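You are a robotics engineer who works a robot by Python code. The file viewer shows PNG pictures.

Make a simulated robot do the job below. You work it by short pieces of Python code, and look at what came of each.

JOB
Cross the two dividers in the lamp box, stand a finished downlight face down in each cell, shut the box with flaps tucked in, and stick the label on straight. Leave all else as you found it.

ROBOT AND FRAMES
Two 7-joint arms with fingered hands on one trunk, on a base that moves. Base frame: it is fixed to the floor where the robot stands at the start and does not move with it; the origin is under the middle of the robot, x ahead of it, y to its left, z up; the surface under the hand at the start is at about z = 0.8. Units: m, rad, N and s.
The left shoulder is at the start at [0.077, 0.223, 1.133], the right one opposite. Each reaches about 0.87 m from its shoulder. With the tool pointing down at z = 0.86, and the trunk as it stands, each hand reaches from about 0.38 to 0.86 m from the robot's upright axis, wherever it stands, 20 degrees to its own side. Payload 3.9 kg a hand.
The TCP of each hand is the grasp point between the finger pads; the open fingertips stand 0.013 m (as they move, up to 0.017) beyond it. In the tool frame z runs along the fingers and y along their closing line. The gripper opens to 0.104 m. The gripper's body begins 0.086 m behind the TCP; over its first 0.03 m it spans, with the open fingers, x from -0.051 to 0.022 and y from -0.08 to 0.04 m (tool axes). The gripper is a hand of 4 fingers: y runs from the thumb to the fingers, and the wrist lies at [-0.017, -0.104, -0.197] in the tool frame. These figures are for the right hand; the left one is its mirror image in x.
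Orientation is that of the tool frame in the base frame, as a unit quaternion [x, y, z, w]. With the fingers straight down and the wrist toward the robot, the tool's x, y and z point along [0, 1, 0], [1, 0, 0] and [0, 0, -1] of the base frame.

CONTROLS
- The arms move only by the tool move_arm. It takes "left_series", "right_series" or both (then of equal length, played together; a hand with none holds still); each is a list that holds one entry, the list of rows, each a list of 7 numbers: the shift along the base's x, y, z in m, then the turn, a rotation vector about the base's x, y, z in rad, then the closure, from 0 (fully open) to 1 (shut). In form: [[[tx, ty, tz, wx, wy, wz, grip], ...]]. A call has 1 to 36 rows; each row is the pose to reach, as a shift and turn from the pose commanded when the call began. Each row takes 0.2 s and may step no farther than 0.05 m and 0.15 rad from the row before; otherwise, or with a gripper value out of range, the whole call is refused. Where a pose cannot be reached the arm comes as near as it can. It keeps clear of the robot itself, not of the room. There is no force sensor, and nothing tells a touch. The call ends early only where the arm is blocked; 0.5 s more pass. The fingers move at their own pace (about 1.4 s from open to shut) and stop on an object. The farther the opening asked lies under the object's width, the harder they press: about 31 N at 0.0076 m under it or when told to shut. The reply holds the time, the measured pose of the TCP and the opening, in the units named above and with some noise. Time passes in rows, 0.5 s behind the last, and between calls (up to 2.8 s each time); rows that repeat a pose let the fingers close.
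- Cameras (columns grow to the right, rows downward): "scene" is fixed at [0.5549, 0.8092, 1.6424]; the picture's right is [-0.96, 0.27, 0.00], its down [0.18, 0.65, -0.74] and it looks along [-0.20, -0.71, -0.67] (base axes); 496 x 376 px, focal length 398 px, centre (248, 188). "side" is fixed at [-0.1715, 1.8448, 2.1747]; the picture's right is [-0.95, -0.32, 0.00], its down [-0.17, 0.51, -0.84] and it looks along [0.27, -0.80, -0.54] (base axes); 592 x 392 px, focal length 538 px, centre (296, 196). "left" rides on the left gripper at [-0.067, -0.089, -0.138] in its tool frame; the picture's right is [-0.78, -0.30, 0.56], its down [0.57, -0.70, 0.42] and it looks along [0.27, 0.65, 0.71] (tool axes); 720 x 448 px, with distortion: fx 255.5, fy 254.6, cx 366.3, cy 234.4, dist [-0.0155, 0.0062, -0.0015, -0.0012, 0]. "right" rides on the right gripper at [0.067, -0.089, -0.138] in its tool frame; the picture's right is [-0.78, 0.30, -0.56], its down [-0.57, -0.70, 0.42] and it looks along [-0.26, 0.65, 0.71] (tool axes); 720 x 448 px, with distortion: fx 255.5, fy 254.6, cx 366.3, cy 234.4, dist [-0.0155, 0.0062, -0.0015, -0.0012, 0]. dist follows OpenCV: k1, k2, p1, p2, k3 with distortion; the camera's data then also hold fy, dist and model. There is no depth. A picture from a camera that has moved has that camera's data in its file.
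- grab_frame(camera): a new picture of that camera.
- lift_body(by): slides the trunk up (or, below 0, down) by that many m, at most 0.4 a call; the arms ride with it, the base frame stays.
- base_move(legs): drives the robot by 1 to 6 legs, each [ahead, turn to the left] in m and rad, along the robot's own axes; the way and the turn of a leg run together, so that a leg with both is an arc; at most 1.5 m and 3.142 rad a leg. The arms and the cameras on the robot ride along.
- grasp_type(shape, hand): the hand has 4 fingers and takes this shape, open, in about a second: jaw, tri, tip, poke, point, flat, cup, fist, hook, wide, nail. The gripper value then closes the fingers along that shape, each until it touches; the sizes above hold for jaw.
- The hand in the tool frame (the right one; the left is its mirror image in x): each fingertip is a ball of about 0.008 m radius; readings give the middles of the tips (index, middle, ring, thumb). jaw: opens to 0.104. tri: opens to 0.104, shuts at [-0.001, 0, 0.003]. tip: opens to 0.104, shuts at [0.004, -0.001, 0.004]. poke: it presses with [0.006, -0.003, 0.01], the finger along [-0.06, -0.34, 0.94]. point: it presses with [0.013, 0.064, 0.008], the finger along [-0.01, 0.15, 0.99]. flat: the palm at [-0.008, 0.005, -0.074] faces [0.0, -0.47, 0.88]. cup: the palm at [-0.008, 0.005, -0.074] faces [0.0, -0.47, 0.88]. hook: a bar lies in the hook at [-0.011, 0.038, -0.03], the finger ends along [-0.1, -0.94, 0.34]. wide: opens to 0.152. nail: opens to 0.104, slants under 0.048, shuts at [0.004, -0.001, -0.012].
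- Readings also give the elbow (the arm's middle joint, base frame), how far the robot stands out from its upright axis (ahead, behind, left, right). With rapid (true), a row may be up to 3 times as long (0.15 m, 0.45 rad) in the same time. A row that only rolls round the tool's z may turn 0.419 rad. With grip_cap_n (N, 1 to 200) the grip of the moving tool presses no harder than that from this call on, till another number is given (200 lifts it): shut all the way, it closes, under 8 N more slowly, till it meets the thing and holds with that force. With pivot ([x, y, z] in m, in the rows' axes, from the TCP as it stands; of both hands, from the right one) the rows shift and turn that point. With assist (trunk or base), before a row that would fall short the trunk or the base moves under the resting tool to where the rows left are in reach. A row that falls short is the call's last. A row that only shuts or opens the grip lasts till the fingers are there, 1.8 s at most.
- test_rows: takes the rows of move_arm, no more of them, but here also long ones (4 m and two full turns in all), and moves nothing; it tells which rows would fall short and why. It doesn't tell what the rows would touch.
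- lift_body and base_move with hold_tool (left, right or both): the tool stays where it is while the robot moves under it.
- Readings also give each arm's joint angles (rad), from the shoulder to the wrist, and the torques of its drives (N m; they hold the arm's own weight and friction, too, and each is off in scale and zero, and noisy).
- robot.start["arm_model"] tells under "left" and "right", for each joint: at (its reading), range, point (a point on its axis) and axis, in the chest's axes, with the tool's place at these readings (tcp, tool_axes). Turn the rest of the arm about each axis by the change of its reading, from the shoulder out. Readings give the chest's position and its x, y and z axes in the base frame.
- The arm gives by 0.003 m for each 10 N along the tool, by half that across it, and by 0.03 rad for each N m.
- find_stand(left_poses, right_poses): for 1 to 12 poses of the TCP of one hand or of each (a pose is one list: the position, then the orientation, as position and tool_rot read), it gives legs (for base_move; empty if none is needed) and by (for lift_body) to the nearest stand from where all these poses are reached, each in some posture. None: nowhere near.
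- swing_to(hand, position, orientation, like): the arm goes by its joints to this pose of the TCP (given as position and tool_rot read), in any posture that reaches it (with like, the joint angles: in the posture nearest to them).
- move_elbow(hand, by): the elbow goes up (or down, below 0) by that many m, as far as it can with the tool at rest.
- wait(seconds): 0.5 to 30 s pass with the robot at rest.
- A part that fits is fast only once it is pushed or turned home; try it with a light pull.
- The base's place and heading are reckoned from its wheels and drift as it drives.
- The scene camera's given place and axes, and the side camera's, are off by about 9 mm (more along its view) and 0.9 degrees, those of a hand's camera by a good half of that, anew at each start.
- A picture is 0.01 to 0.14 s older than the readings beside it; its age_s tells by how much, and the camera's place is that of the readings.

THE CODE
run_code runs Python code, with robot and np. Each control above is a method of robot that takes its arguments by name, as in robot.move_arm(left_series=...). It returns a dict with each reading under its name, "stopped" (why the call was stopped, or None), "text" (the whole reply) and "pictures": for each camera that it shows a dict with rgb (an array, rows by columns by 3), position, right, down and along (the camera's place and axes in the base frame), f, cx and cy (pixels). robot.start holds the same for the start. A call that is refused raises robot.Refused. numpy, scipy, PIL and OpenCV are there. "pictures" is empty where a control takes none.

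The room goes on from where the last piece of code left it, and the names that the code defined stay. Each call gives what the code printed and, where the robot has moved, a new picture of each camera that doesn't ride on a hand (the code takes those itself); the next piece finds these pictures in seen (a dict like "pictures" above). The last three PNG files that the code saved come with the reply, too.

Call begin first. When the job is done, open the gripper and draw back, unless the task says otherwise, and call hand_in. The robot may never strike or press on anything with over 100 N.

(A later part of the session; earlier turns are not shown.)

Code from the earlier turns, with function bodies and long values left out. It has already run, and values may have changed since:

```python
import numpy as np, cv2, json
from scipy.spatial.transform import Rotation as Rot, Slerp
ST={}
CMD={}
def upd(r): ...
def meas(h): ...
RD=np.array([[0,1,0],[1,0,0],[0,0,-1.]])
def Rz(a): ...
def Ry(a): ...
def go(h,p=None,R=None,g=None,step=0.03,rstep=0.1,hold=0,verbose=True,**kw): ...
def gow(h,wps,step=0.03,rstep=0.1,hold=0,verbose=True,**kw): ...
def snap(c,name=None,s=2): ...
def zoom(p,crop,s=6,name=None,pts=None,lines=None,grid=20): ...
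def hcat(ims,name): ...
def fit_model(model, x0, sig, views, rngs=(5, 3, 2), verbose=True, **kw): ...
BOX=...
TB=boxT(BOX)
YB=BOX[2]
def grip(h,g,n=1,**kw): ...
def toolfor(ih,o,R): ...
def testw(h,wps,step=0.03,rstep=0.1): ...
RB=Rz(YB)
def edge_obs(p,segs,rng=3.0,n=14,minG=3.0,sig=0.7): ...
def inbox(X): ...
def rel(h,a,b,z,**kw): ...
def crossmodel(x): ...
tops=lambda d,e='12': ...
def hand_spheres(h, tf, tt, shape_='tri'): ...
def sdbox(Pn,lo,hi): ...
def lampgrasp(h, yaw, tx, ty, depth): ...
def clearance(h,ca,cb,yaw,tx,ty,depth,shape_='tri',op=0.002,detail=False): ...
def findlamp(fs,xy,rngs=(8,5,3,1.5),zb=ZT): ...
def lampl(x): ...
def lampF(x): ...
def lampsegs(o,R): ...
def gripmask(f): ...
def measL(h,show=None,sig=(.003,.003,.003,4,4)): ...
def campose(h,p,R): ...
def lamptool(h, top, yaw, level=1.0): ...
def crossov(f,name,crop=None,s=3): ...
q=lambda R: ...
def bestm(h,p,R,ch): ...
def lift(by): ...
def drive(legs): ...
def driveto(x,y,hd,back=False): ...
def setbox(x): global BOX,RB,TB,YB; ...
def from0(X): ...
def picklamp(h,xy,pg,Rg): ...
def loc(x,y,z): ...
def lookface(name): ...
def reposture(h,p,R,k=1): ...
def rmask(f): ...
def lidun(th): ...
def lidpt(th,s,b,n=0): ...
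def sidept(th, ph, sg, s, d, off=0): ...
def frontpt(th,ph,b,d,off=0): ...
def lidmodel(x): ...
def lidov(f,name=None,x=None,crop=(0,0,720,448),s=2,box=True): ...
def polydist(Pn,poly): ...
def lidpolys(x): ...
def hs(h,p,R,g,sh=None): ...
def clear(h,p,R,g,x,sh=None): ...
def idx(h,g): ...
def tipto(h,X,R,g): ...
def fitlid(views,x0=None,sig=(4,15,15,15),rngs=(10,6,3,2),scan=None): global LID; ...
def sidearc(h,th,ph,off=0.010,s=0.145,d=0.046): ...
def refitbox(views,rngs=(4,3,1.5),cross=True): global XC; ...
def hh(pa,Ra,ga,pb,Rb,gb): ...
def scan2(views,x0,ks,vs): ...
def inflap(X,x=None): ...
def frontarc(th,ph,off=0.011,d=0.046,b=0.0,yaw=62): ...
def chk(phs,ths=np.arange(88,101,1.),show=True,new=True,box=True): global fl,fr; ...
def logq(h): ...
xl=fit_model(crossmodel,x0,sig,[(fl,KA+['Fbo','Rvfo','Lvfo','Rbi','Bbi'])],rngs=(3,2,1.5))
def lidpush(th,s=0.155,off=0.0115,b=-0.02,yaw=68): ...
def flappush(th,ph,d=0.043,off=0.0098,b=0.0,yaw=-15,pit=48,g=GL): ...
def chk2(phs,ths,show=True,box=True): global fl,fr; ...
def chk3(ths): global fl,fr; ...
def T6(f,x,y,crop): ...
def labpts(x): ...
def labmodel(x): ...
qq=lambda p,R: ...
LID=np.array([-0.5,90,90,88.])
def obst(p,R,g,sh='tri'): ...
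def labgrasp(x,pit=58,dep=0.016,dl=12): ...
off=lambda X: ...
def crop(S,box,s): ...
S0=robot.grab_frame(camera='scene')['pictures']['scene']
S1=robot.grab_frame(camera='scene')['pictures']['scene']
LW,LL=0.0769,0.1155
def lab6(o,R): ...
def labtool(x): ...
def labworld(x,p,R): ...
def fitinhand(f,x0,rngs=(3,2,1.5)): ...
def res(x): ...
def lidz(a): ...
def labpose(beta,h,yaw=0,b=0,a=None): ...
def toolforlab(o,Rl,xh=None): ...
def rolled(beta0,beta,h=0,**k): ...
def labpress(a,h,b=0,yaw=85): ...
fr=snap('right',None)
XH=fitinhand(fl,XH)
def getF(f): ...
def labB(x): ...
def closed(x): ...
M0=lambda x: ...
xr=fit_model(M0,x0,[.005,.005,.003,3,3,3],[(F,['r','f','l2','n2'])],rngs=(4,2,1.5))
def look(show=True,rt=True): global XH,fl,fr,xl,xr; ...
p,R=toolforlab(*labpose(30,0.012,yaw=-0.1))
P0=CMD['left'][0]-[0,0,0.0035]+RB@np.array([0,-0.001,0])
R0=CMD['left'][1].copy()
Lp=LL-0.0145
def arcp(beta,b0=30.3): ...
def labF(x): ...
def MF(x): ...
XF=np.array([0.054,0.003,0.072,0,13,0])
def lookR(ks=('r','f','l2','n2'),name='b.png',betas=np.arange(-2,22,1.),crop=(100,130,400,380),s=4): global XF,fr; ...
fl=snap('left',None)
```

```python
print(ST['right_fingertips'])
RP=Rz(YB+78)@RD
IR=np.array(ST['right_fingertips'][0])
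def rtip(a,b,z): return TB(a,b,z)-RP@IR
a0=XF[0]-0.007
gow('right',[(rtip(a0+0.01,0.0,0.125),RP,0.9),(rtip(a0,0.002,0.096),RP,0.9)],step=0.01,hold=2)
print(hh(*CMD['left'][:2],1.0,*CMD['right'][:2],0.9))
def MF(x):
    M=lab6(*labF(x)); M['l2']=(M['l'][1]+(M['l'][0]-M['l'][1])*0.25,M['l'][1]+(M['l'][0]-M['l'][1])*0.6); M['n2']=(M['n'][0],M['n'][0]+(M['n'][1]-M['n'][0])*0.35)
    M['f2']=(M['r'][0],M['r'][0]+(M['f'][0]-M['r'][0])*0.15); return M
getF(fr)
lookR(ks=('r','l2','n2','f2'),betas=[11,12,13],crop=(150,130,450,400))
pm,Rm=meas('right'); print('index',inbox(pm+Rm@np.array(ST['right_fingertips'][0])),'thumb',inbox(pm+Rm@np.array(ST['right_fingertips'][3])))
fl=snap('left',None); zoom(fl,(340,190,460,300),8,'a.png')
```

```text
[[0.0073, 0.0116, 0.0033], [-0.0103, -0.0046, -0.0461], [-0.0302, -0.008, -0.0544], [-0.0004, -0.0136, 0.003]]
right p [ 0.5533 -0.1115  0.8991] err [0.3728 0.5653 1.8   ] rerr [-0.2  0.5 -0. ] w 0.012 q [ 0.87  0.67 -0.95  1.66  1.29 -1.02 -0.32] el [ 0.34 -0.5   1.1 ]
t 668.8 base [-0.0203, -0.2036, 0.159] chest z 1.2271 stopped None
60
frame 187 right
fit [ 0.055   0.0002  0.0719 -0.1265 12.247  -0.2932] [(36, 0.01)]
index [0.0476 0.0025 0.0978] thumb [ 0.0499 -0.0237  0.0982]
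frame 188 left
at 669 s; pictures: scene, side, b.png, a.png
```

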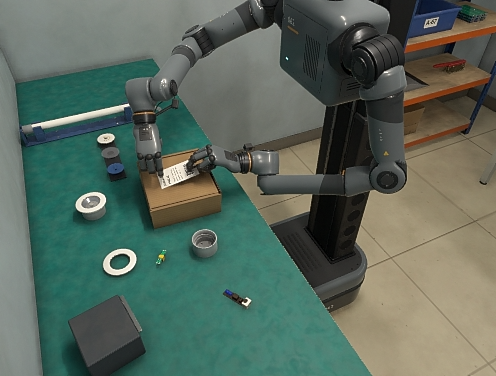

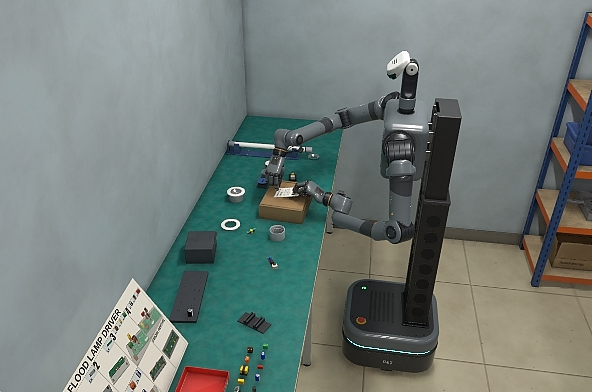

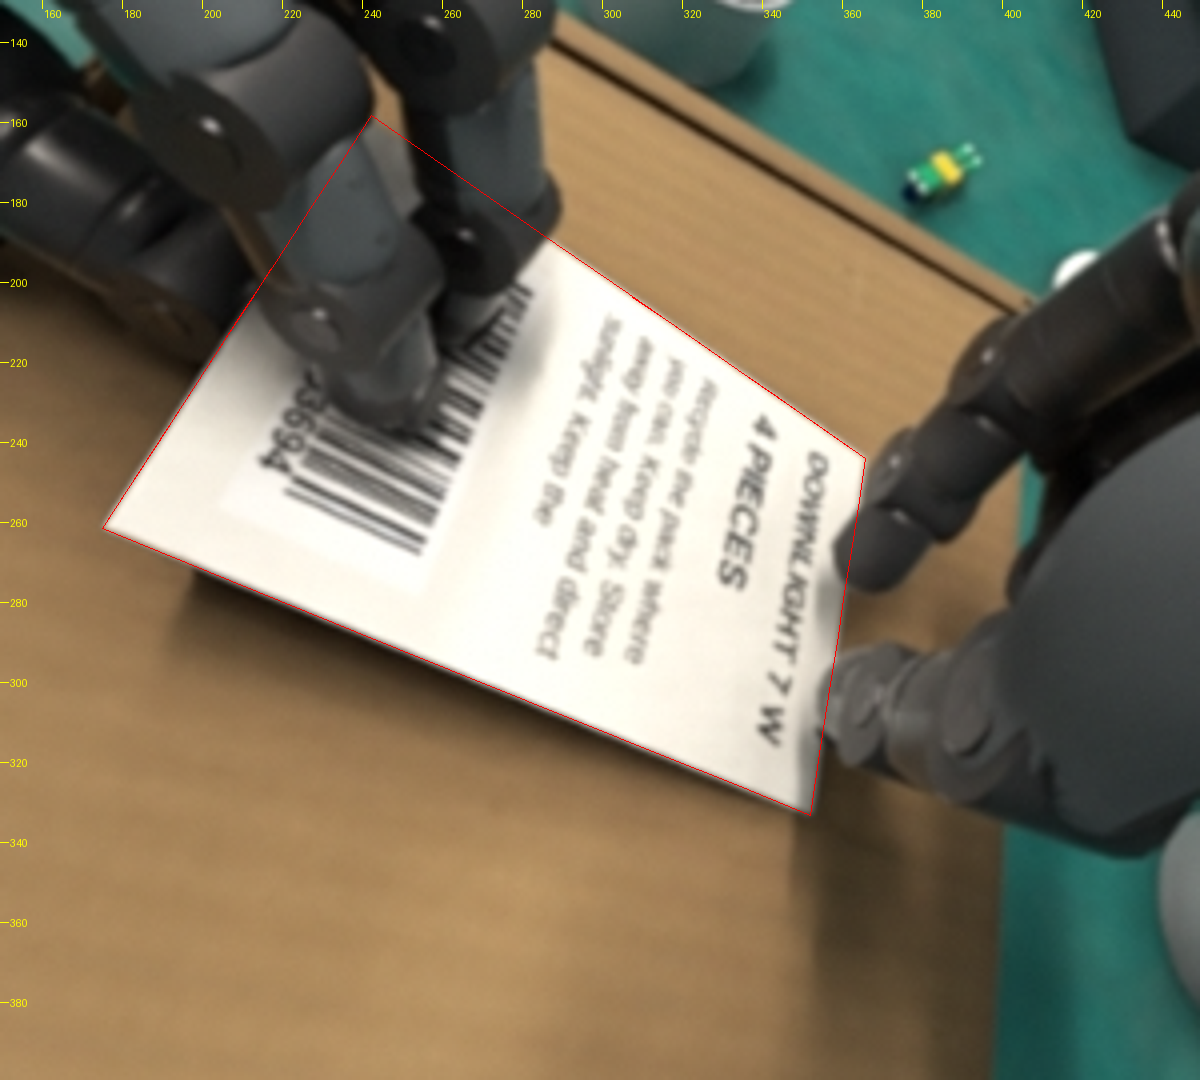

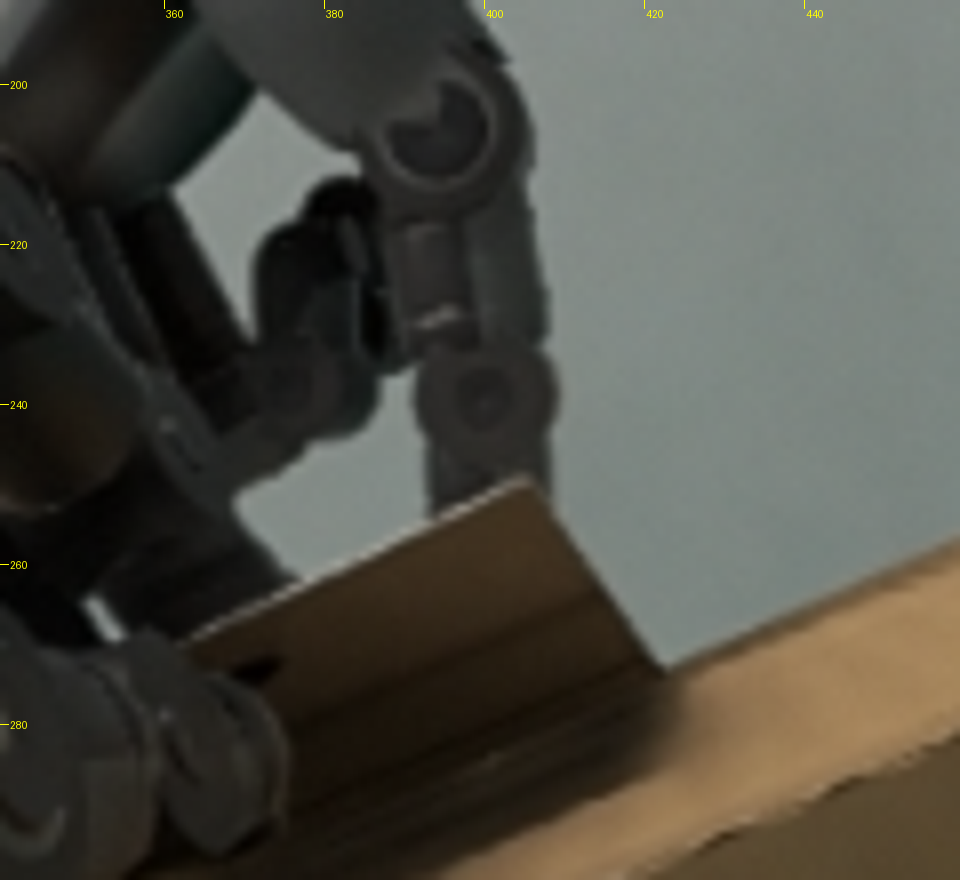

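```python
RP=Rz(YB+82)@RD
a0=0.047
go('right',rtip(a0,0.013,0.088),RP,0.9,step=0.005,hold=1,verbose=False)
def rrep():
    pm,Rm=meas('right'); ft=np.array(ST['right_fingertips'])
    print(ST['time_s'],'cmd z %.4f'%inbox(CMD['right'][0]+CMD['right'][1]@IR)[2],'idx',inbox(pm+Rm@ft[0]).round(4),'thb z %.4f'%inbox(pm+Rm@ft[3])[2],ft[0],ft[3],np.round(ST['right_joint torques'],2))
rrep()
for z in (0.0855,0.084,0.0825,0.081):
    go('right',rtip(a0,0.013,z),RP,0.9,step=0.003,verbose=False); rrep()
lookR(ks=('r','l2','n2','f2'),betas=[11,12,13],crop=(150,130,450,400))
```

```text
669.9 cmd z 0.0880 idx [0.047  0.0141 0.0887] thb z 0.0891 [0.0073 0.0116 0.0033] [-0.0004 -0.0136  0.003 ] [17.35  2.67  6.9   3.72 -0.42  0.5   0.01]
670.5 cmd z 0.0855 idx [0.0457 0.0126 0.0877] thb z 0.0881 [0.0073 0.0116 0.0033] [-0.0004 -0.0136  0.003 ] [17.22  2.68  6.73  3.95 -0.38  0.48  0.01]
670.8 cmd z 0.0840 idx [0.0457 0.0129 0.0874] thb z 0.0878 [0.0073 0.0116 0.0033] [-0.0004 -0.0136  0.003 ] [16.61  2.84  6.58  3.5  -0.33  0.31 -0.03]
671.1 cmd z 0.0825 idx [0.0467 0.0146 0.0848] thb z 0.0853 [0.0074 0.0106 0.0035] [-0.0004 -0.0136  0.003 ] [14.62  2.9   5.42  2.77 -0.41  0.07 -0.09]
671.5 cmd z 0.0810 idx [0.0466 0.0147 0.0849] thb z 0.0854 [0.0074 0.0106 0.0035] [-0.0004 -0.0136  0.003 ] [13.23  3.06  4.53  2.27 -0.36 -0.15 -0.11]
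frame 189 right
fit [ 0.0558  0.0003  0.0719 -0.3349 11.9851 -0.2926] [(34, 0.02)]
at 672 s; pictures: scene, side, b.png
```

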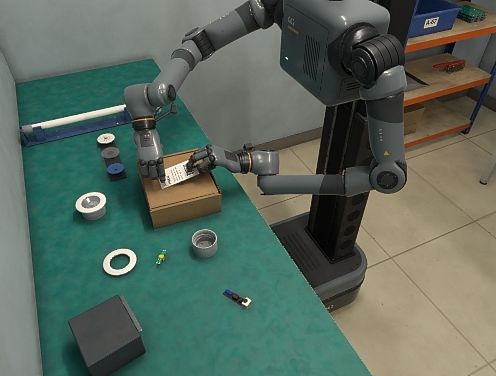

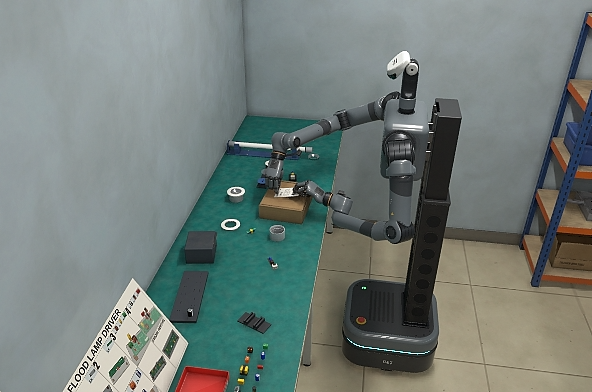

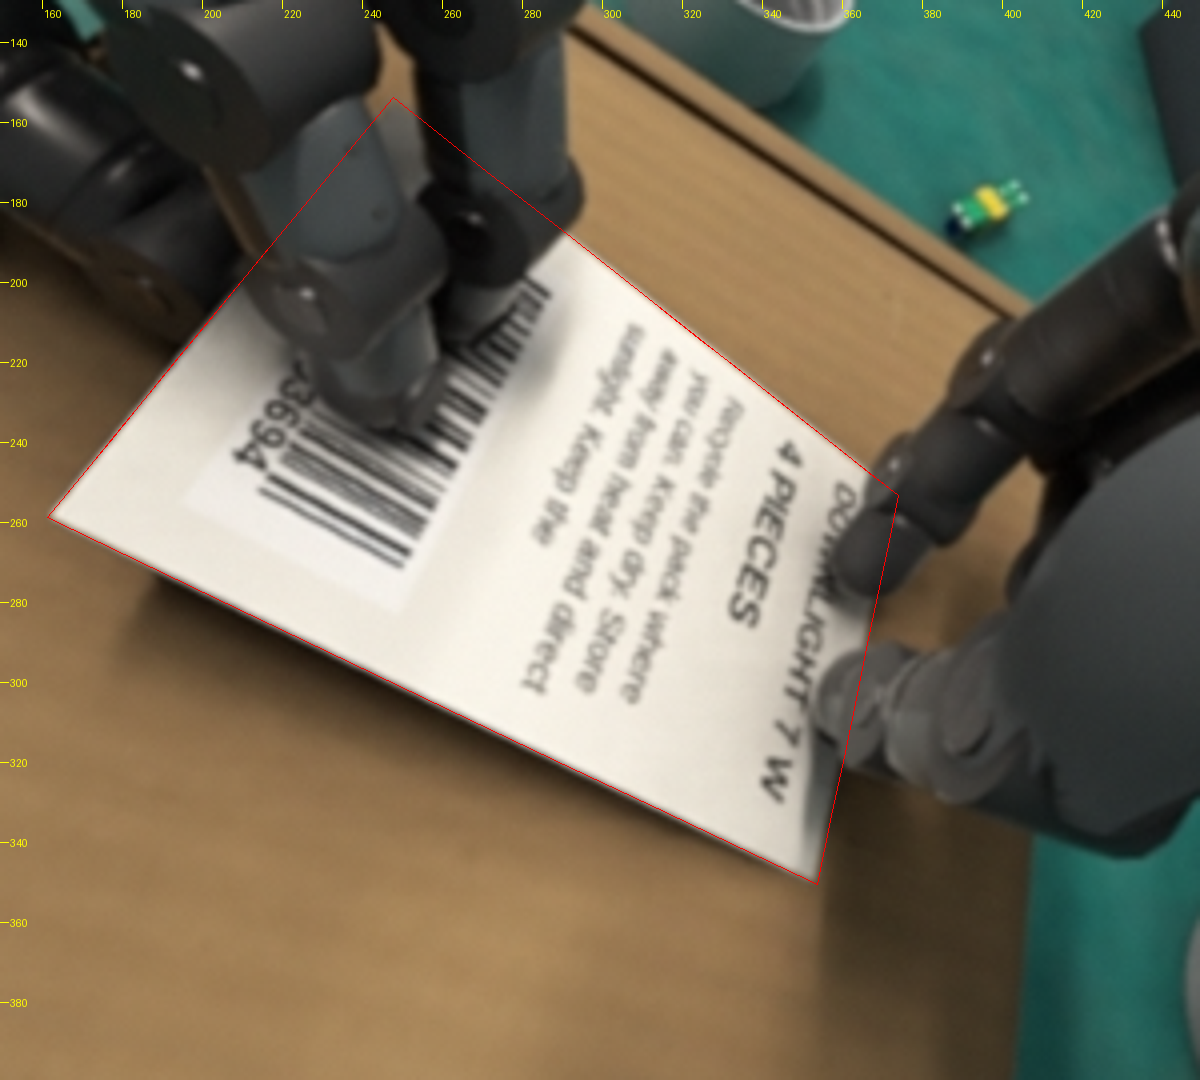

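```python
pl,Rl_=CMD['left'][:2]; pl=pl.copy()
go('left',pl+[0,0,0.002],Rl_,0.9,step=0.003,hold=3)
print(ST['left_fingertips'])
fl=snap('left',None); zoom(fl,(300,210,460,330),6,'a.png')
gow('left',[(pl+RB@np.array([-0.012,0,0.001]),Rl_,0.9),(pl+RB@np.array([-0.022,0,0.001]),Rl_,0.9),(pl+RB@np.array([-0.04,0,0.008]),Rl_,0.9)],step=0.003,hold=1)
rrep()
lookR(ks=('r','l2','n2','f2'),betas=np.arange(-3,13,1.),crop=(130,130,430,400))
fl=snap('left',None); zoom(fl,(300,190,560,380),4,'c.png')
```

```text
left p [ 0.4587 -0.1089  0.8953] err [-0.0767 -0.115  -0.5186] rerr [ 0.2 -0.   0.1] w 0.0113 q [-0.17  0.44 -0.74  1.75 -1.99 -0.65  2.38] el [-0.03  0.13  0.96]
t 672.8 base [-0.0203, -0.2036, 0.159] chest z 1.227 stopped None
[[-0.0076, 0.0108, 0.0029], [0.0106, 0.01, 0.0008], [0.0294, -0.0036, -0.0642], [0.0009, -0.0137, 0.0023]]
frame 190 left
left p [ 0.4171 -0.1107  0.902 ] err [-1.8441  1.741   0.1814] rerr [ 0.2  0.1 -0. ] w 0.0098 q [-0.27  0.49 -0.77  1.84 -2.02 -0.68  2.37] el [-0.07  0.13  0.97]
t 676.5 base [-0.0203, -0.2036, 0.159] chest z 1.2285 stopped None
676.5 cmd z 0.0810 idx [0.0459 0.0158 0.0831] thb z 0.0839 [0.0081 0.0127 0.0038] [-0.0004 -0.0136  0.003 ] [15.77  3.67  5.93  3.15 -0.5  -0.06 -0.04]
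frame 191 right
fit [ 0.0554  0.0011  0.0716 -0.399  -0.6815 -0.4109] [(34, 0.02)]
frame 192 left
at 676 s; pictures: scene, side, a.png, b.png, c.png
```

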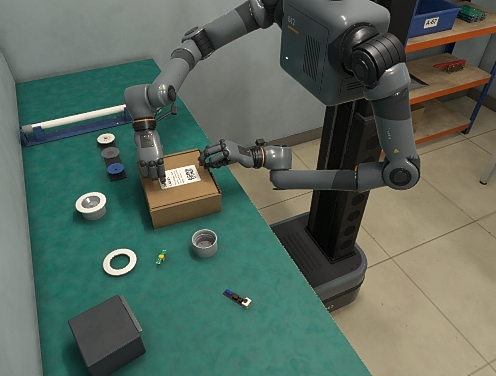

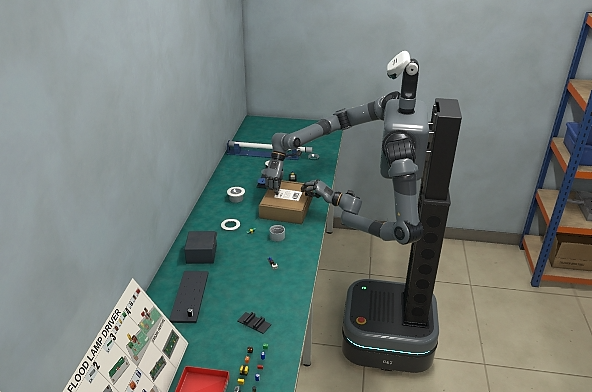

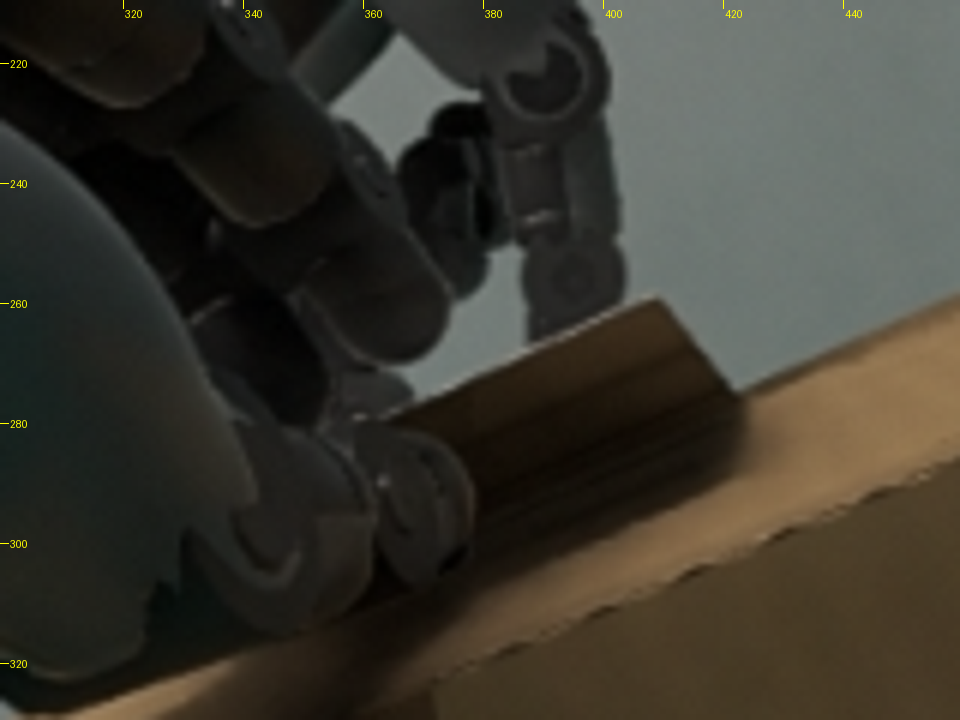

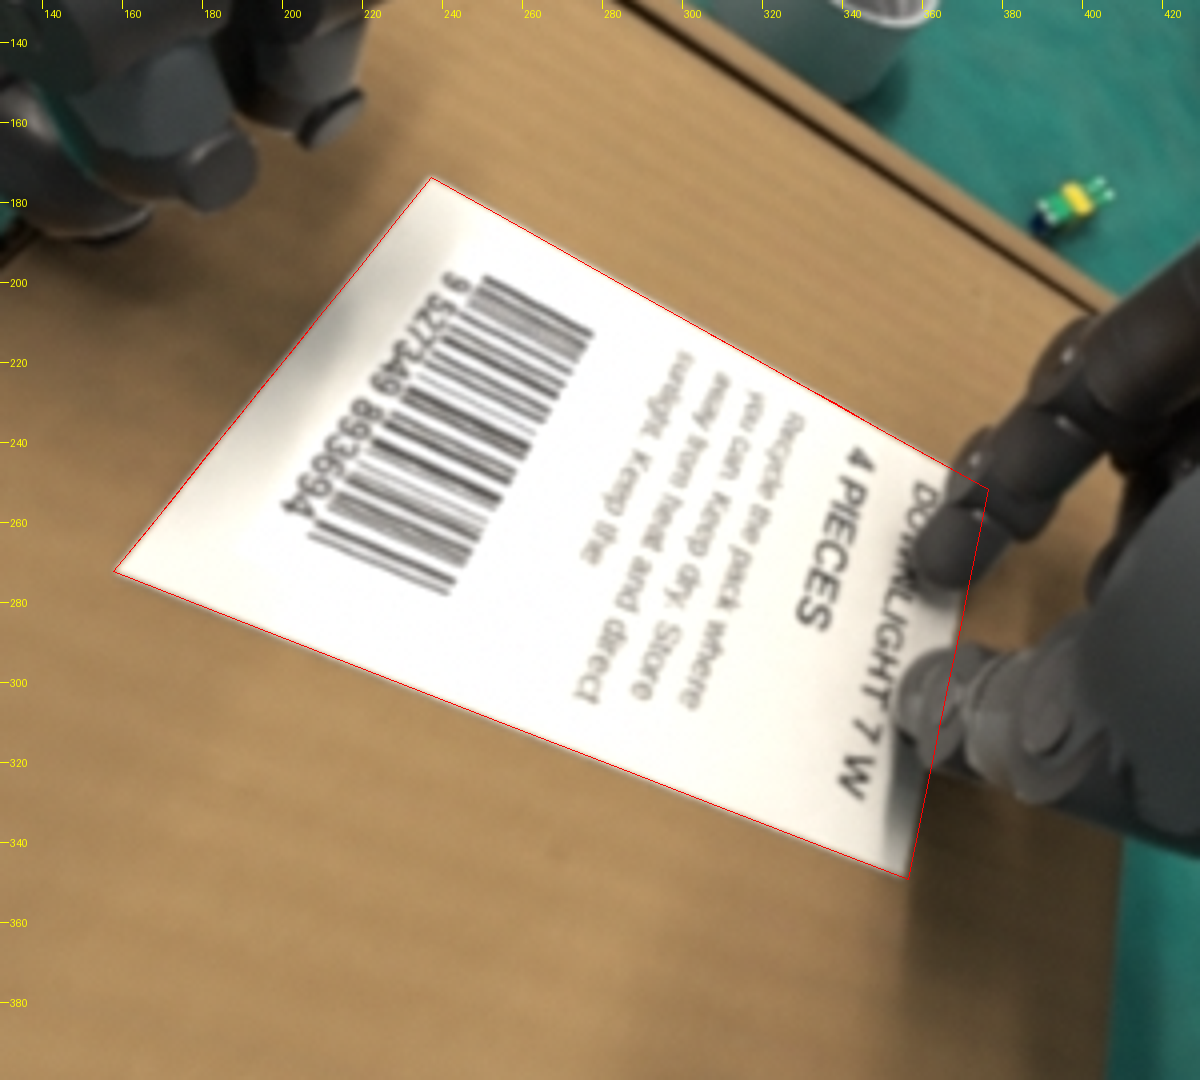

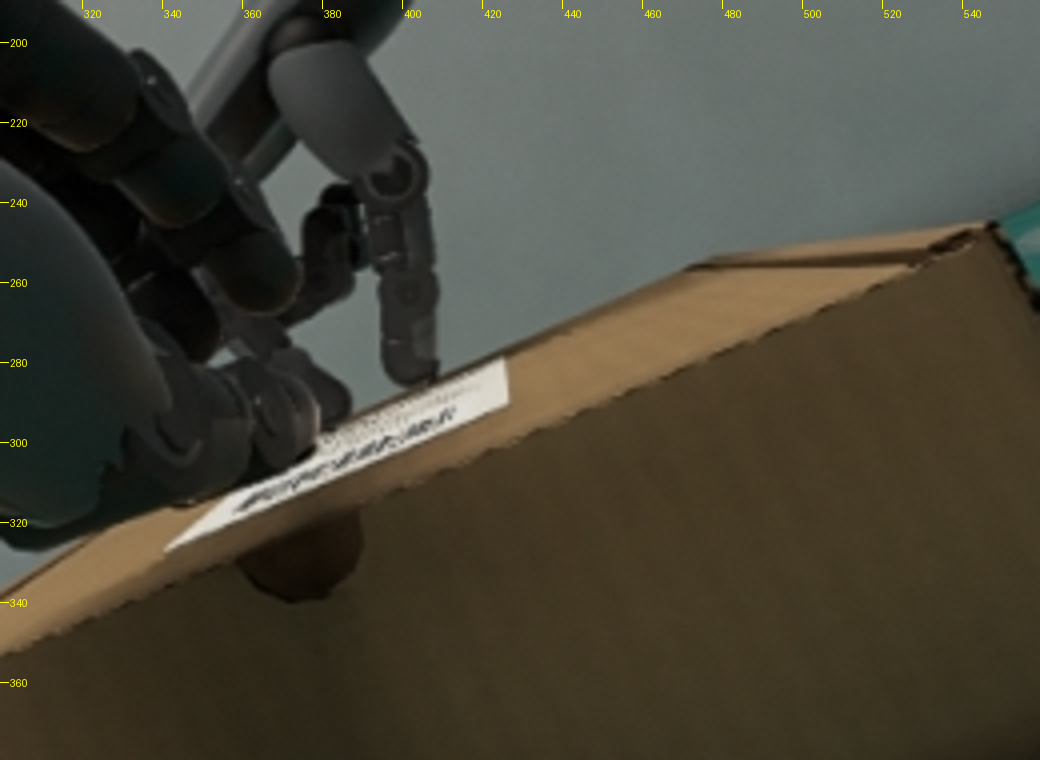

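```python
go('left',CMD['left'][0]+RB@np.array([-0.06,0.03,0.015]),Rl_,0.9,step=0.012)
FL0=snap('left',None)
go('right',rtip(a0,0.013,0.078),RP,0.9,step=0.001,hold=3,verbose=False); rrep()
gow('right',[(rtip(a0,0.013,0.092),RP,0.9),(rtip(0.0,0.013,0.092),RP,0.9),(rtip(0.0,0.013,0.085),RP,0.9)],step=0.006,verbose=False); rrep()
for z in (0.082,0.080,0.078,0.076):
    go('right',rtip(0.0,0.013,z),RP,0.9,step=0.002,hold=1,verbose=False); rrep()
fl=snap('left',None)
hcat([zoom(FL0,(400,200,560,320),5),zoom(fl,(400,200,560,320),5)],'a.png')
```

```text
left p [ 0.3567 -0.0864  0.9167] err [ 0.2468  1.6506 -0.1186] rerr [ 0.2  0.1 -0. ] w 0.0098 q [-0.43  0.67 -0.77  2.02 -2.04 -0.75  2.4 ] el [-0.11  0.17  1.  ]
t 678.2 base [-0.0203, -0.2036, 0.159] chest z 1.2265 stopped None
frame 193 left
679.8 cmd z 0.0780 idx [0.0466 0.0135 0.083 ] thb z 0.0846 [0.0074 0.0114 0.0039] [-0.0001 -0.0153  0.0024] [13.06  3.66  4.7   1.89 -0.53  0.   -0.17]
682.8 cmd z 0.0850 idx [-0.      0.015   0.0855] thb z 0.0853 [0.0081 0.0129 0.0036] [ 0.0005 -0.0139  0.004 ] [15.79  2.59  7.09  4.18 -0.45  0.52  0.01]
683.5 cmd z 0.0820 idx [0.0004 0.0156 0.0839] thb z 0.0836 [0.0081 0.0129 0.0036] [ 0.0005 -0.0139  0.004 ] [15.52  2.7   6.54  3.95 -0.33  0.3   0.  ]
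684.4 cmd z 0.0800 idx [-0.0007  0.0128  0.0815] thb z 0.0836 [0.0083 0.011  0.0039] [-0.0001 -0.015   0.0019] [14.8   2.74  5.76  3.28 -0.45  0.24 -0.03]
685.3 cmd z 0.0780 idx [-0.0008  0.0129  0.082 ] thb z 0.0825 [0.0083 0.011  0.0039] [-0.0006 -0.0139  0.0035] [12.6   2.41  4.49  2.59 -0.29  0.15 -0.08]
685.8 cmd z 0.0760 idx [-0.0008  0.0129  0.082 ] thb z 0.0825 [0.0083 0.011  0.0039] [-0.0006 -0.0139  0.0035] [11.47  2.22  3.5   2.11 -0.2  -0.04 -0.1 ]
frame 194 left
at 686 s; pictures: scene, side, a.png
```

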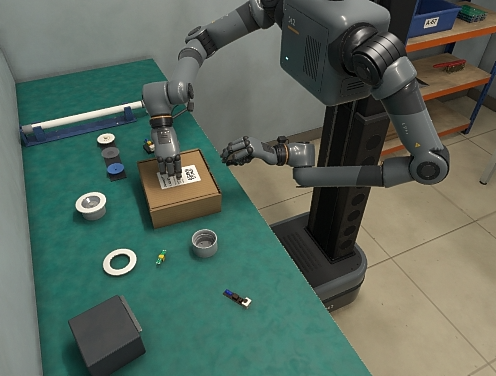

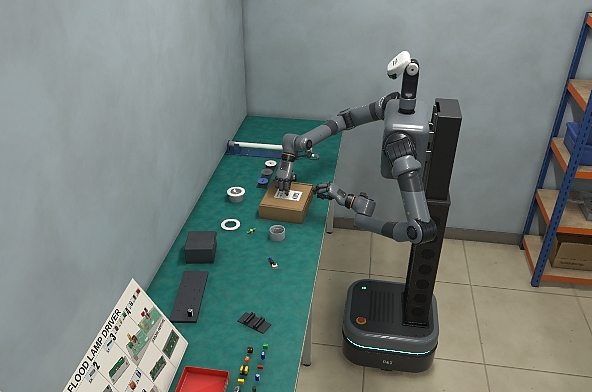

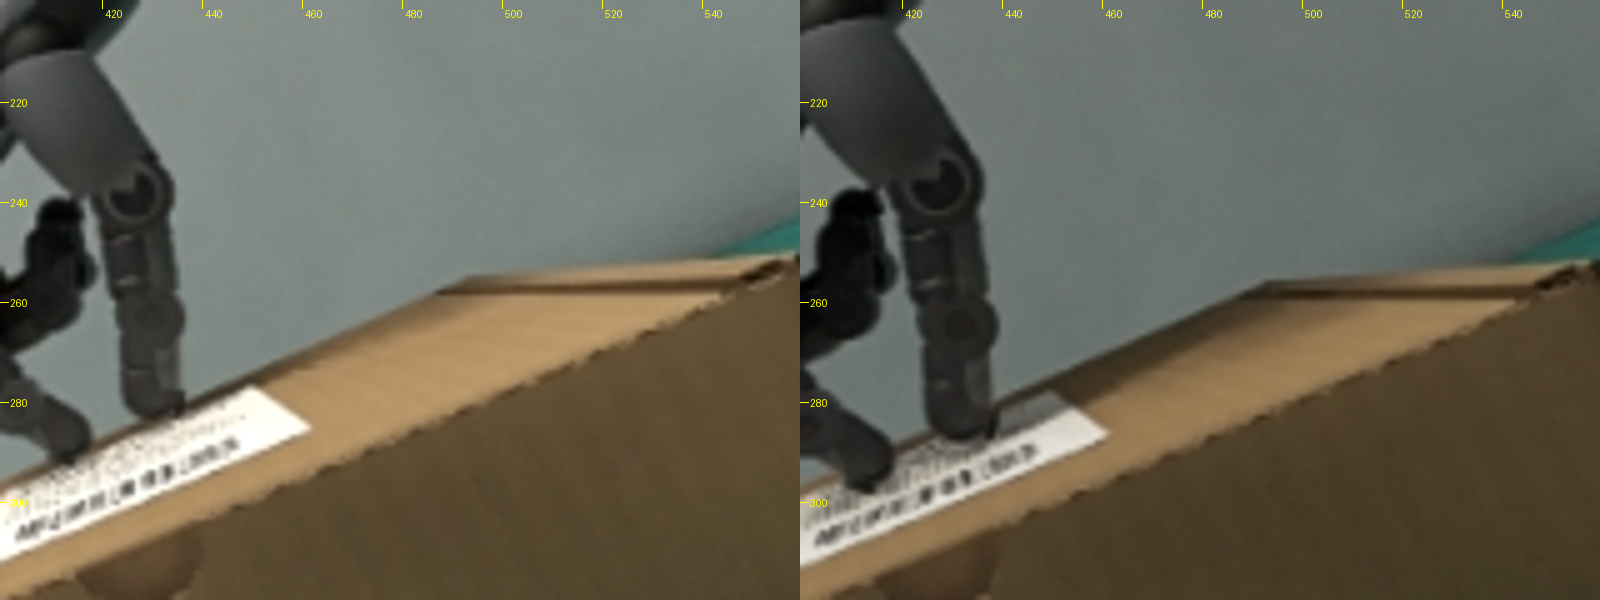

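```python
go('right',rtip(0.0,0.013,0.0745),RP,0.9,step=0.002,hold=5,verbose=False); rrep()
def surf(a): return 0.082+a*0.02
prev=(0.0,0.013)
for a,b in [(-0.028,0.013),(-0.050,0.013),(-0.050,0.030),(-0.050,-0.004),(0.0,-0.004),(0.045,-0.004),(0.045,0.030),(0.0,0.030)]:
    wps=[(rtip(*prev,0.092),RP,0.9),(rtip(a,b,0.092),RP,0.9)]
    gow('right',wps,step=0.012,verbose=False)
    gow('right',[(rtip(a,b,surf(a)+0.002),RP,0.9),(rtip(a,b,surf(a)-0.006),RP,0.9)],step=0.003,hold=4,verbose=False); rrep(); prev=(a,b)
gow('right',[(rtip(*prev,0.092),RP,0.9),(rtip(0.075,-0.04,0.14),RP,0.9)],step=0.01,hold=1)
def MF(x):
    M=lab6(*labF(x)); return M
lookR(ks=('r','l','n','f'),betas=np.arange(-2,1,1.),crop=(60,110,460,440),s=3)
```

```text
687.5 cmd z 0.0745 idx [-0.0011  0.0134  0.0823] thb z 0.0837 [0.0079 0.0115 0.0048] [-0.0006 -0.0139  0.0035] [ 9.41  3.12  2.72  1.55 -0.23 -0.22 -0.18]
691.0 cmd z 0.0754 idx [-0.0298  0.0125  0.0814] thb z 0.0828 [0.0079 0.0115 0.0048] [-0.0006 -0.0139  0.0035] [11.    3.34  3.89  1.79 -0.51 -0.12 -0.14]
694.7 cmd z 0.0750 idx [-0.0505  0.0145  0.0816] thb z 0.0842 [0.0079 0.0115 0.0048] [-0.0004 -0.0141  0.0023] [ 9.62  3.06  2.58  1.81 -0.36 -0.17 -0.11]
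698.2 cmd z 0.0750 idx [-0.0506  0.0309  0.0812] thb z 0.0831 [0.0079 0.0115 0.0048] [ 0.0001 -0.0128  0.003 ] [10.65  2.63  3.14  1.95 -0.39 -0.17 -0.08]
702.1 cmd z 0.0750 idx [-0.0496 -0.0027  0.0814] thb z 0.0827 [0.0079 0.0112 0.0041] [-0.0003 -0.0137  0.0028] [ 9.43  3.76  2.87  1.86 -0.36 -0.24 -0.07]
706.0 cmd z 0.0760 idx [-0.0005 -0.0035  0.0832] thb z 0.0854 [0.0086 0.0116 0.0042] [ 0.0004 -0.0132  0.0022] [11.09  2.9   3.28  2.13 -0.18 -0.16 -0.06]
710.1 cmd z 0.0769 idx [ 0.0442 -0.0029  0.0826] thb z 0.0837 [0.0086 0.0116 0.0042] [-0.0007 -0.0142  0.0032] [13.32  2.98  3.82  2.52 -0.2   0.14  0.  ]
713.9 cmd z 0.0769 idx [0.0438 0.0315 0.0827] thb z 0.0848 [0.0082 0.0111 0.0046] [-0.0006 -0.0132  0.0025] [13.83  3.17  4.15  2.34 -0.36 -0.16 -0.07]
717.6 cmd z 0.0760 idx [0.0001 0.0322 0.0825] thb z 0.0845 [0.0077 0.0125 0.0038] [ 0.0003 -0.015   0.0018] [10.71  3.16  3.49  2.54 -0.26 -0.29 -0.11]
right p [ 0.5861 -0.1495  0.9441] err [0.8537 1.4128 2.8   ] rerr [-0.1  0.1  0. ] w 0.0097 q [ 0.94  0.75 -0.88  1.61  1.49 -1.12 -0.52] el [ 0.36 -0.51  1.13]
t 720.9 base [-0.0203, -0.2036, 0.159] chest z 1.2281 stopped None
frame 195 right
fit [ 0.0545  0.0014  0.0704 -0.391  -0.5768  0.3049] [(56, 0.02)]
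at 721 s; pictures: scene, side, b.png
```

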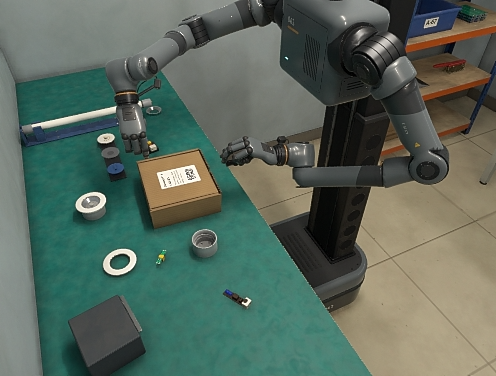

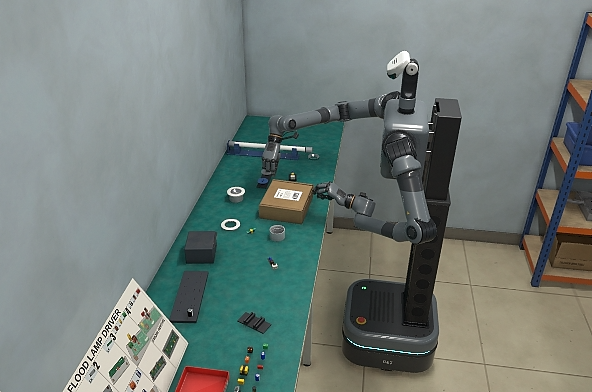

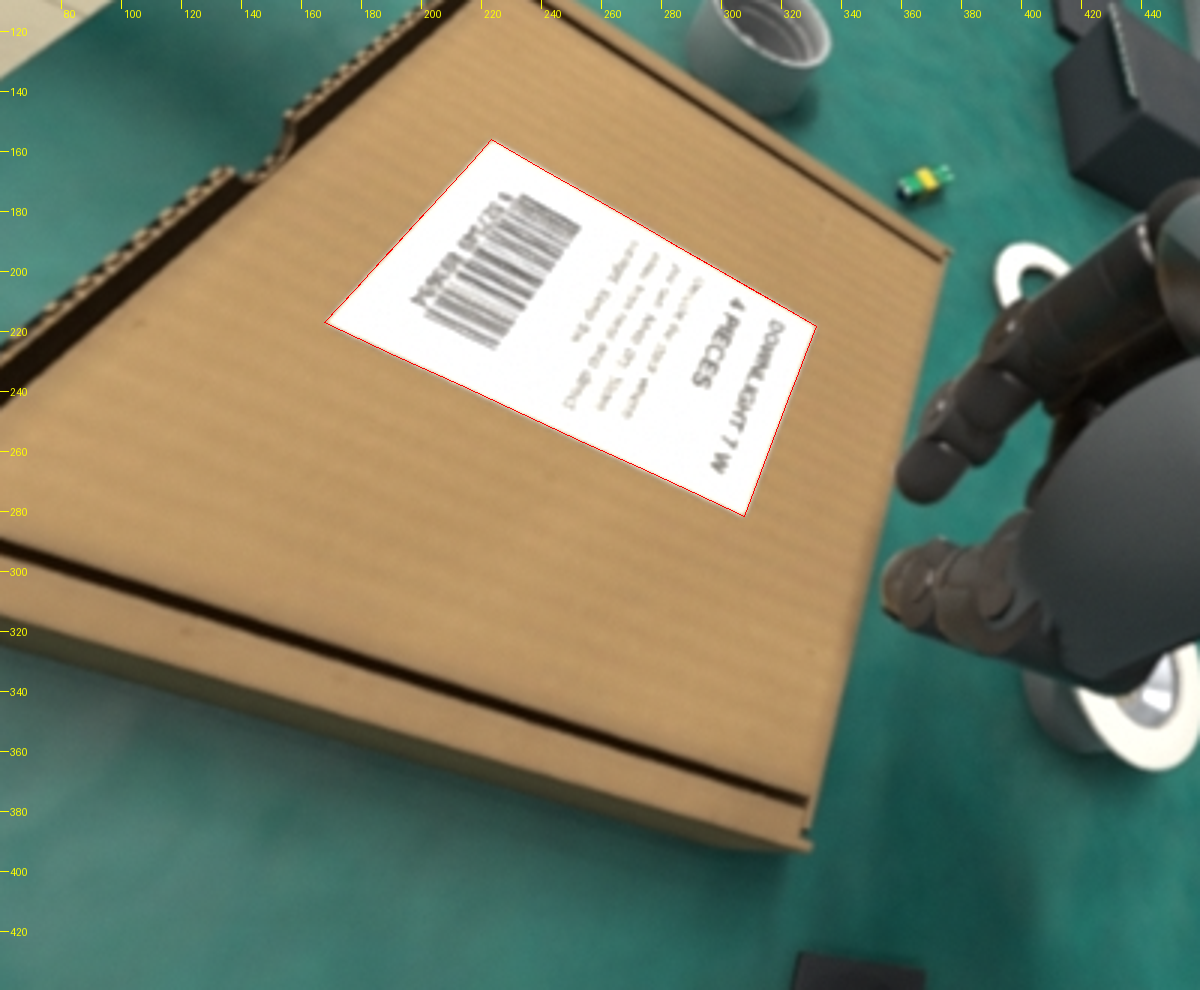

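```python
fA=fr; XA=XF.copy(); pA=CMD['right'][0].copy()
gow('right',[(rtip(-0.01,0.013,0.095),RP,0.9)],step=0.012,verbose=False)
gow('right',[(rtip(-0.01,0.013,0.085),RP,0.9),(rtip(-0.01,0.013,0.080),RP,0.9)],step=0.002,hold=1,verbose=False); rrep()
fb=snap('right',None)
gow('right',[(rtip(-0.001,0.013,0.0802),RP,0.9)],step=0.0015,hold=1,verbose=False); rrep()
fc=snap('right',None)
gow('right',[(rtip(-0.001,0.013,0.094),RP,0.9),(pA,RP,0.9)],step=0.008,hold=2,verbose=False)
lookR(ks=('r','l','n','f'),betas=np.arange(-2,1,1.),crop=(60,110,460,440),s=3)
for f in (fA,fr):
    F=getF(f); xb=fit_model(closed,np.r_[BOX[:3],0.0717],[.005,.005,1,.0003],[(F,['Rto','Lto2','Bto'])],rngs=(3,2,1.5))
hcat([zoom(fb,(260,200,460,400),4),zoom(fc,(260,200,460,400),4)],'a.png')
```

```text
725.3 cmd z 0.0800 idx [-0.0097  0.0139  0.0821] thb z 0.0830 [0.0077 0.0125 0.0038] [ 0.0008 -0.0143  0.003 ] [14.52  2.59  5.84  3.55 -0.35  0.22  0.01]
frame 196 right
727.4 cmd z 0.0802 idx [-0.0023  0.0139  0.0831] thb z 0.0846 [0.0077 0.0125 0.0038] [ 0.0005 -0.0131  0.0023] [14.77  3.05  5.64  2.99 -0.61  0.23 -0.02]
frame 197 right
frame 198 right
fit [ 0.0547  0.0015  0.0712 -0.3642 -0.5196  0.2955] [(56, 0.02)]
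fit [ 0.5003 -0.1054  5.2085  0.0716] [(39, 0.04)]
fit [ 0.501  -0.1055  5.3104  0.0723] [(40, 0.09)]
at 731 s; pictures: scene, side, b.png, a.png
```

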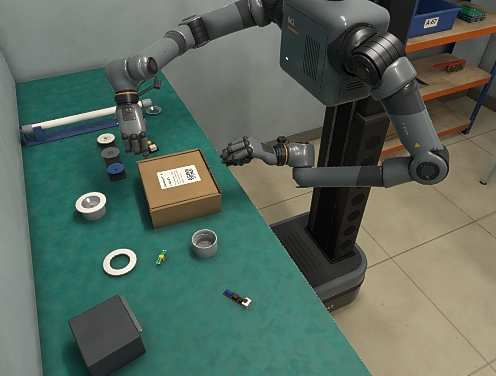

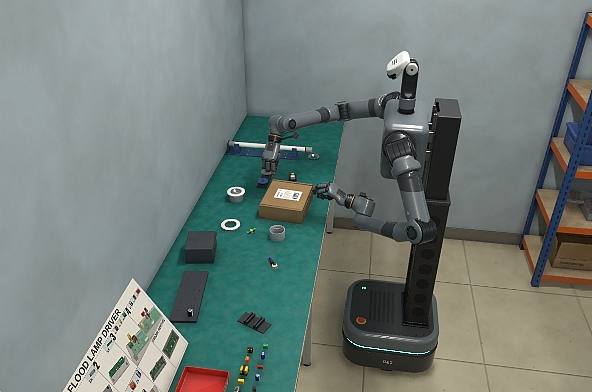

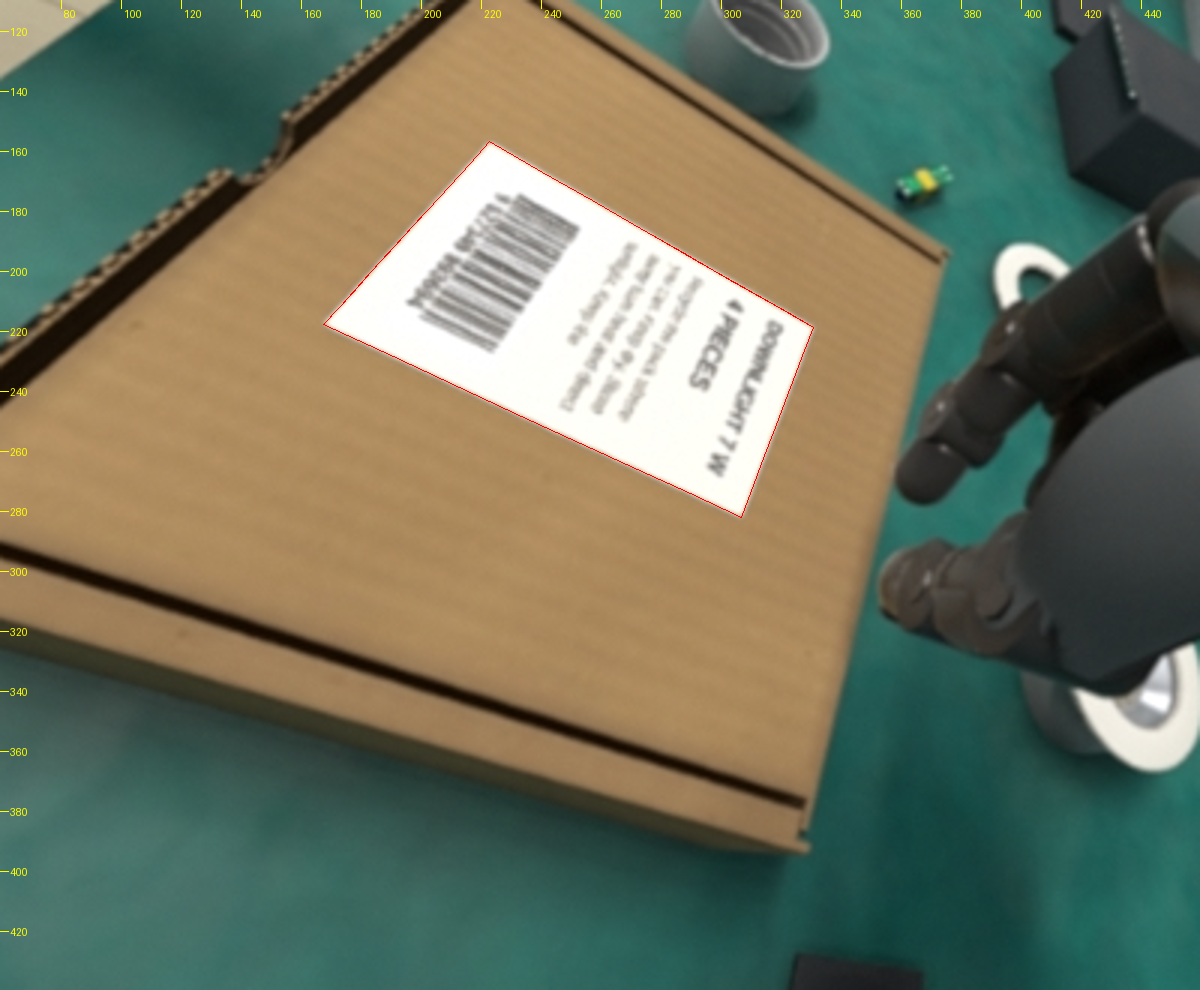

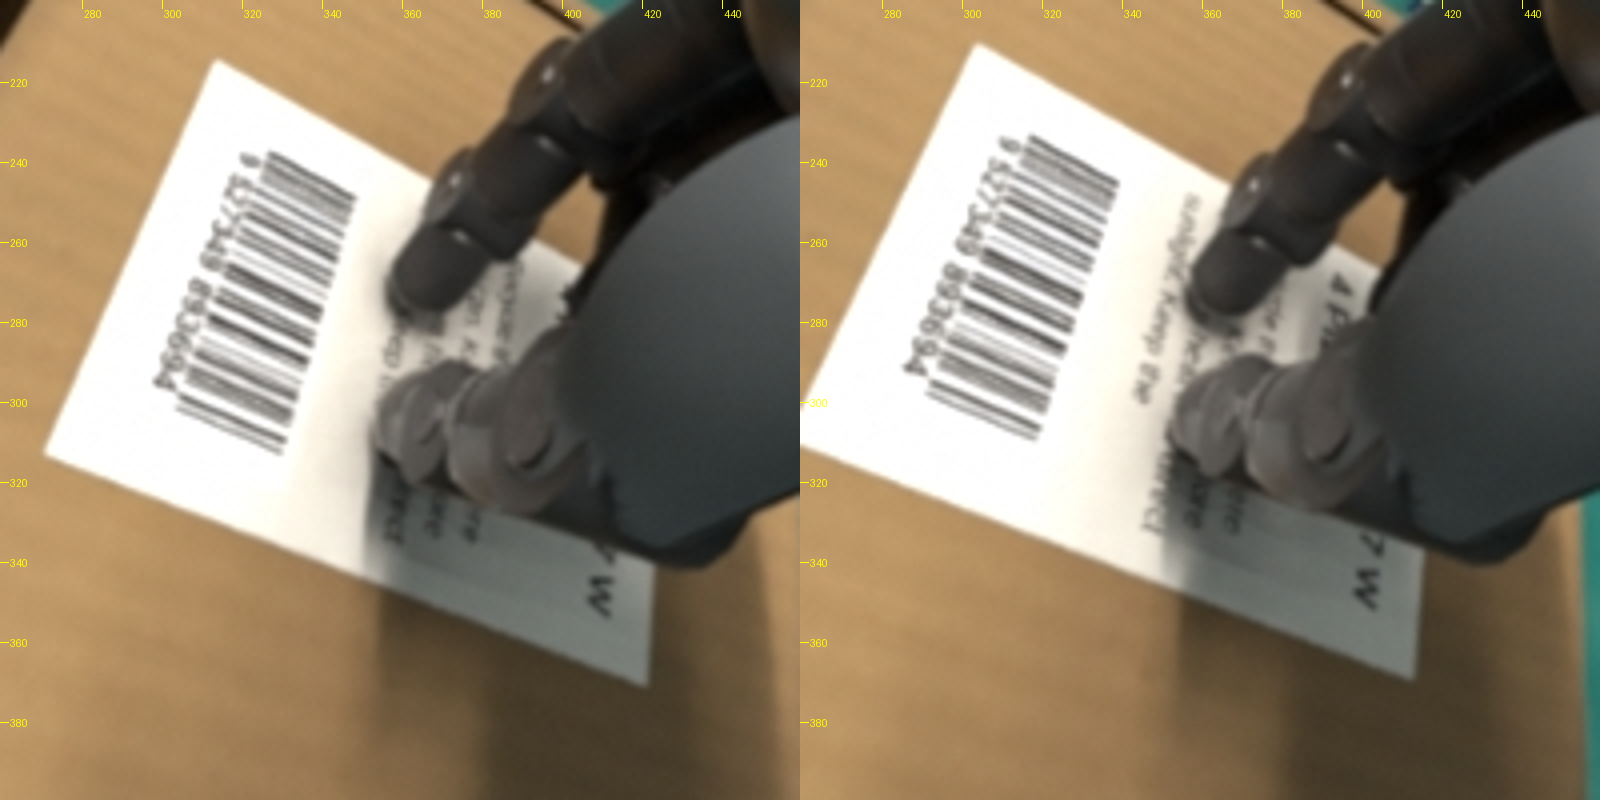

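```python
wr=[(TB(0.05,-0.08,0.21),Rz(YB+60)@RD,0.9),(TB(-0.04,-0.22,0.24),Rz(YB+20)@RD,0.9)]
wl=[(CMD['left'][0]+[0,0.04,0.07],Rz(0)@Ry(-45)@RD,0.9),(TB(-0.06,0.20,0.24),Rz(YB-5)@Ry(-10)@RD,0.9)]
print(testw('right',wr),testw('left',wl))
gow('right',wr,step=0.025); gow('left',wl,step=0.025)
grip('left',0.0,2); grip('right',0.0,2)
upd(robot.wait(seconds=15))
fl=snap('left',None); fr=snap('right',None)
drive([[-0.15,0.0]])
upd(robot.wait(seconds=5))
S1=robot.grab_frame(camera='scene')['pictures']['scene']; S0=robot.start['pictures']['scene']
hcat([crop(S0,(0,50,330,376),2),crop(S1,(0,50,330,376),2)],'a.png')
zoom(fl,(330,0,720,330),3,'b.png'); zoom(fr,(0,40,420,400),3,'c.png')
```

```text
every row is in reach
left hand would fall short: row 6, 7, 8, 9, 10, 11 (row 6: joint 4 at its end (1 is at the shoulder); short by 0.022 m and 0.087 rad; another posture of the arm reaches the last pose; with assist the robot looks for a place from which the rows are in reach)
True False
right p [ 0.4808 -0.3282  1.0386] err [0.3542 0.5328 0.6   ] rerr [0.  0.3 0.2] w 0.0096 q [ 0.2   1.13 -0.22  2.51  0.87 -1.42  0.72] el [ 0.2  -0.65  1.11]
t 734.0 base [-0.0203, -0.2036, 0.159] chest z 1.2266 stopped None
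!!! STOP None
time_s: 735.9
left hand out of reach, approached as far as the arm can: row 6 (row 6: joint 4 at its end (1 is at the shoulder); short by 0.022 m and 0.087 rad)
left joints allow a turn about the tool's z of: [0.0, -0.524]
left p [ 0.3673 -0.0277  0.9936] err [ -54.8416 -115.3812  -44.4   ] rerr [  0.1 -30.   -0.2] w 0.0098 q [-0.56  0.57 -0.68  2.51 -0.9  -0.66  1.  ] el [-0.14  0.13  1.01]
t 735.9 base [-0.0203, -0.2036, 0.159] chest z 1.2275 stopped None
Traceback (most recent call last):
  File "code141", line 4, in <module>
    gow('right',wr,step=0.025); gow('left',wl,step=0.025)
                                ~~~^^^^^^^^^^^^^^^^^^^^^^
  File "code4", line 37, in gow
    return play({h:ps},verbose,**kw)
  File "code4", line 22, in play
    raise RuntimeError('stopped')
RuntimeError: stopped
at 736 s; pictures: scene, side
```

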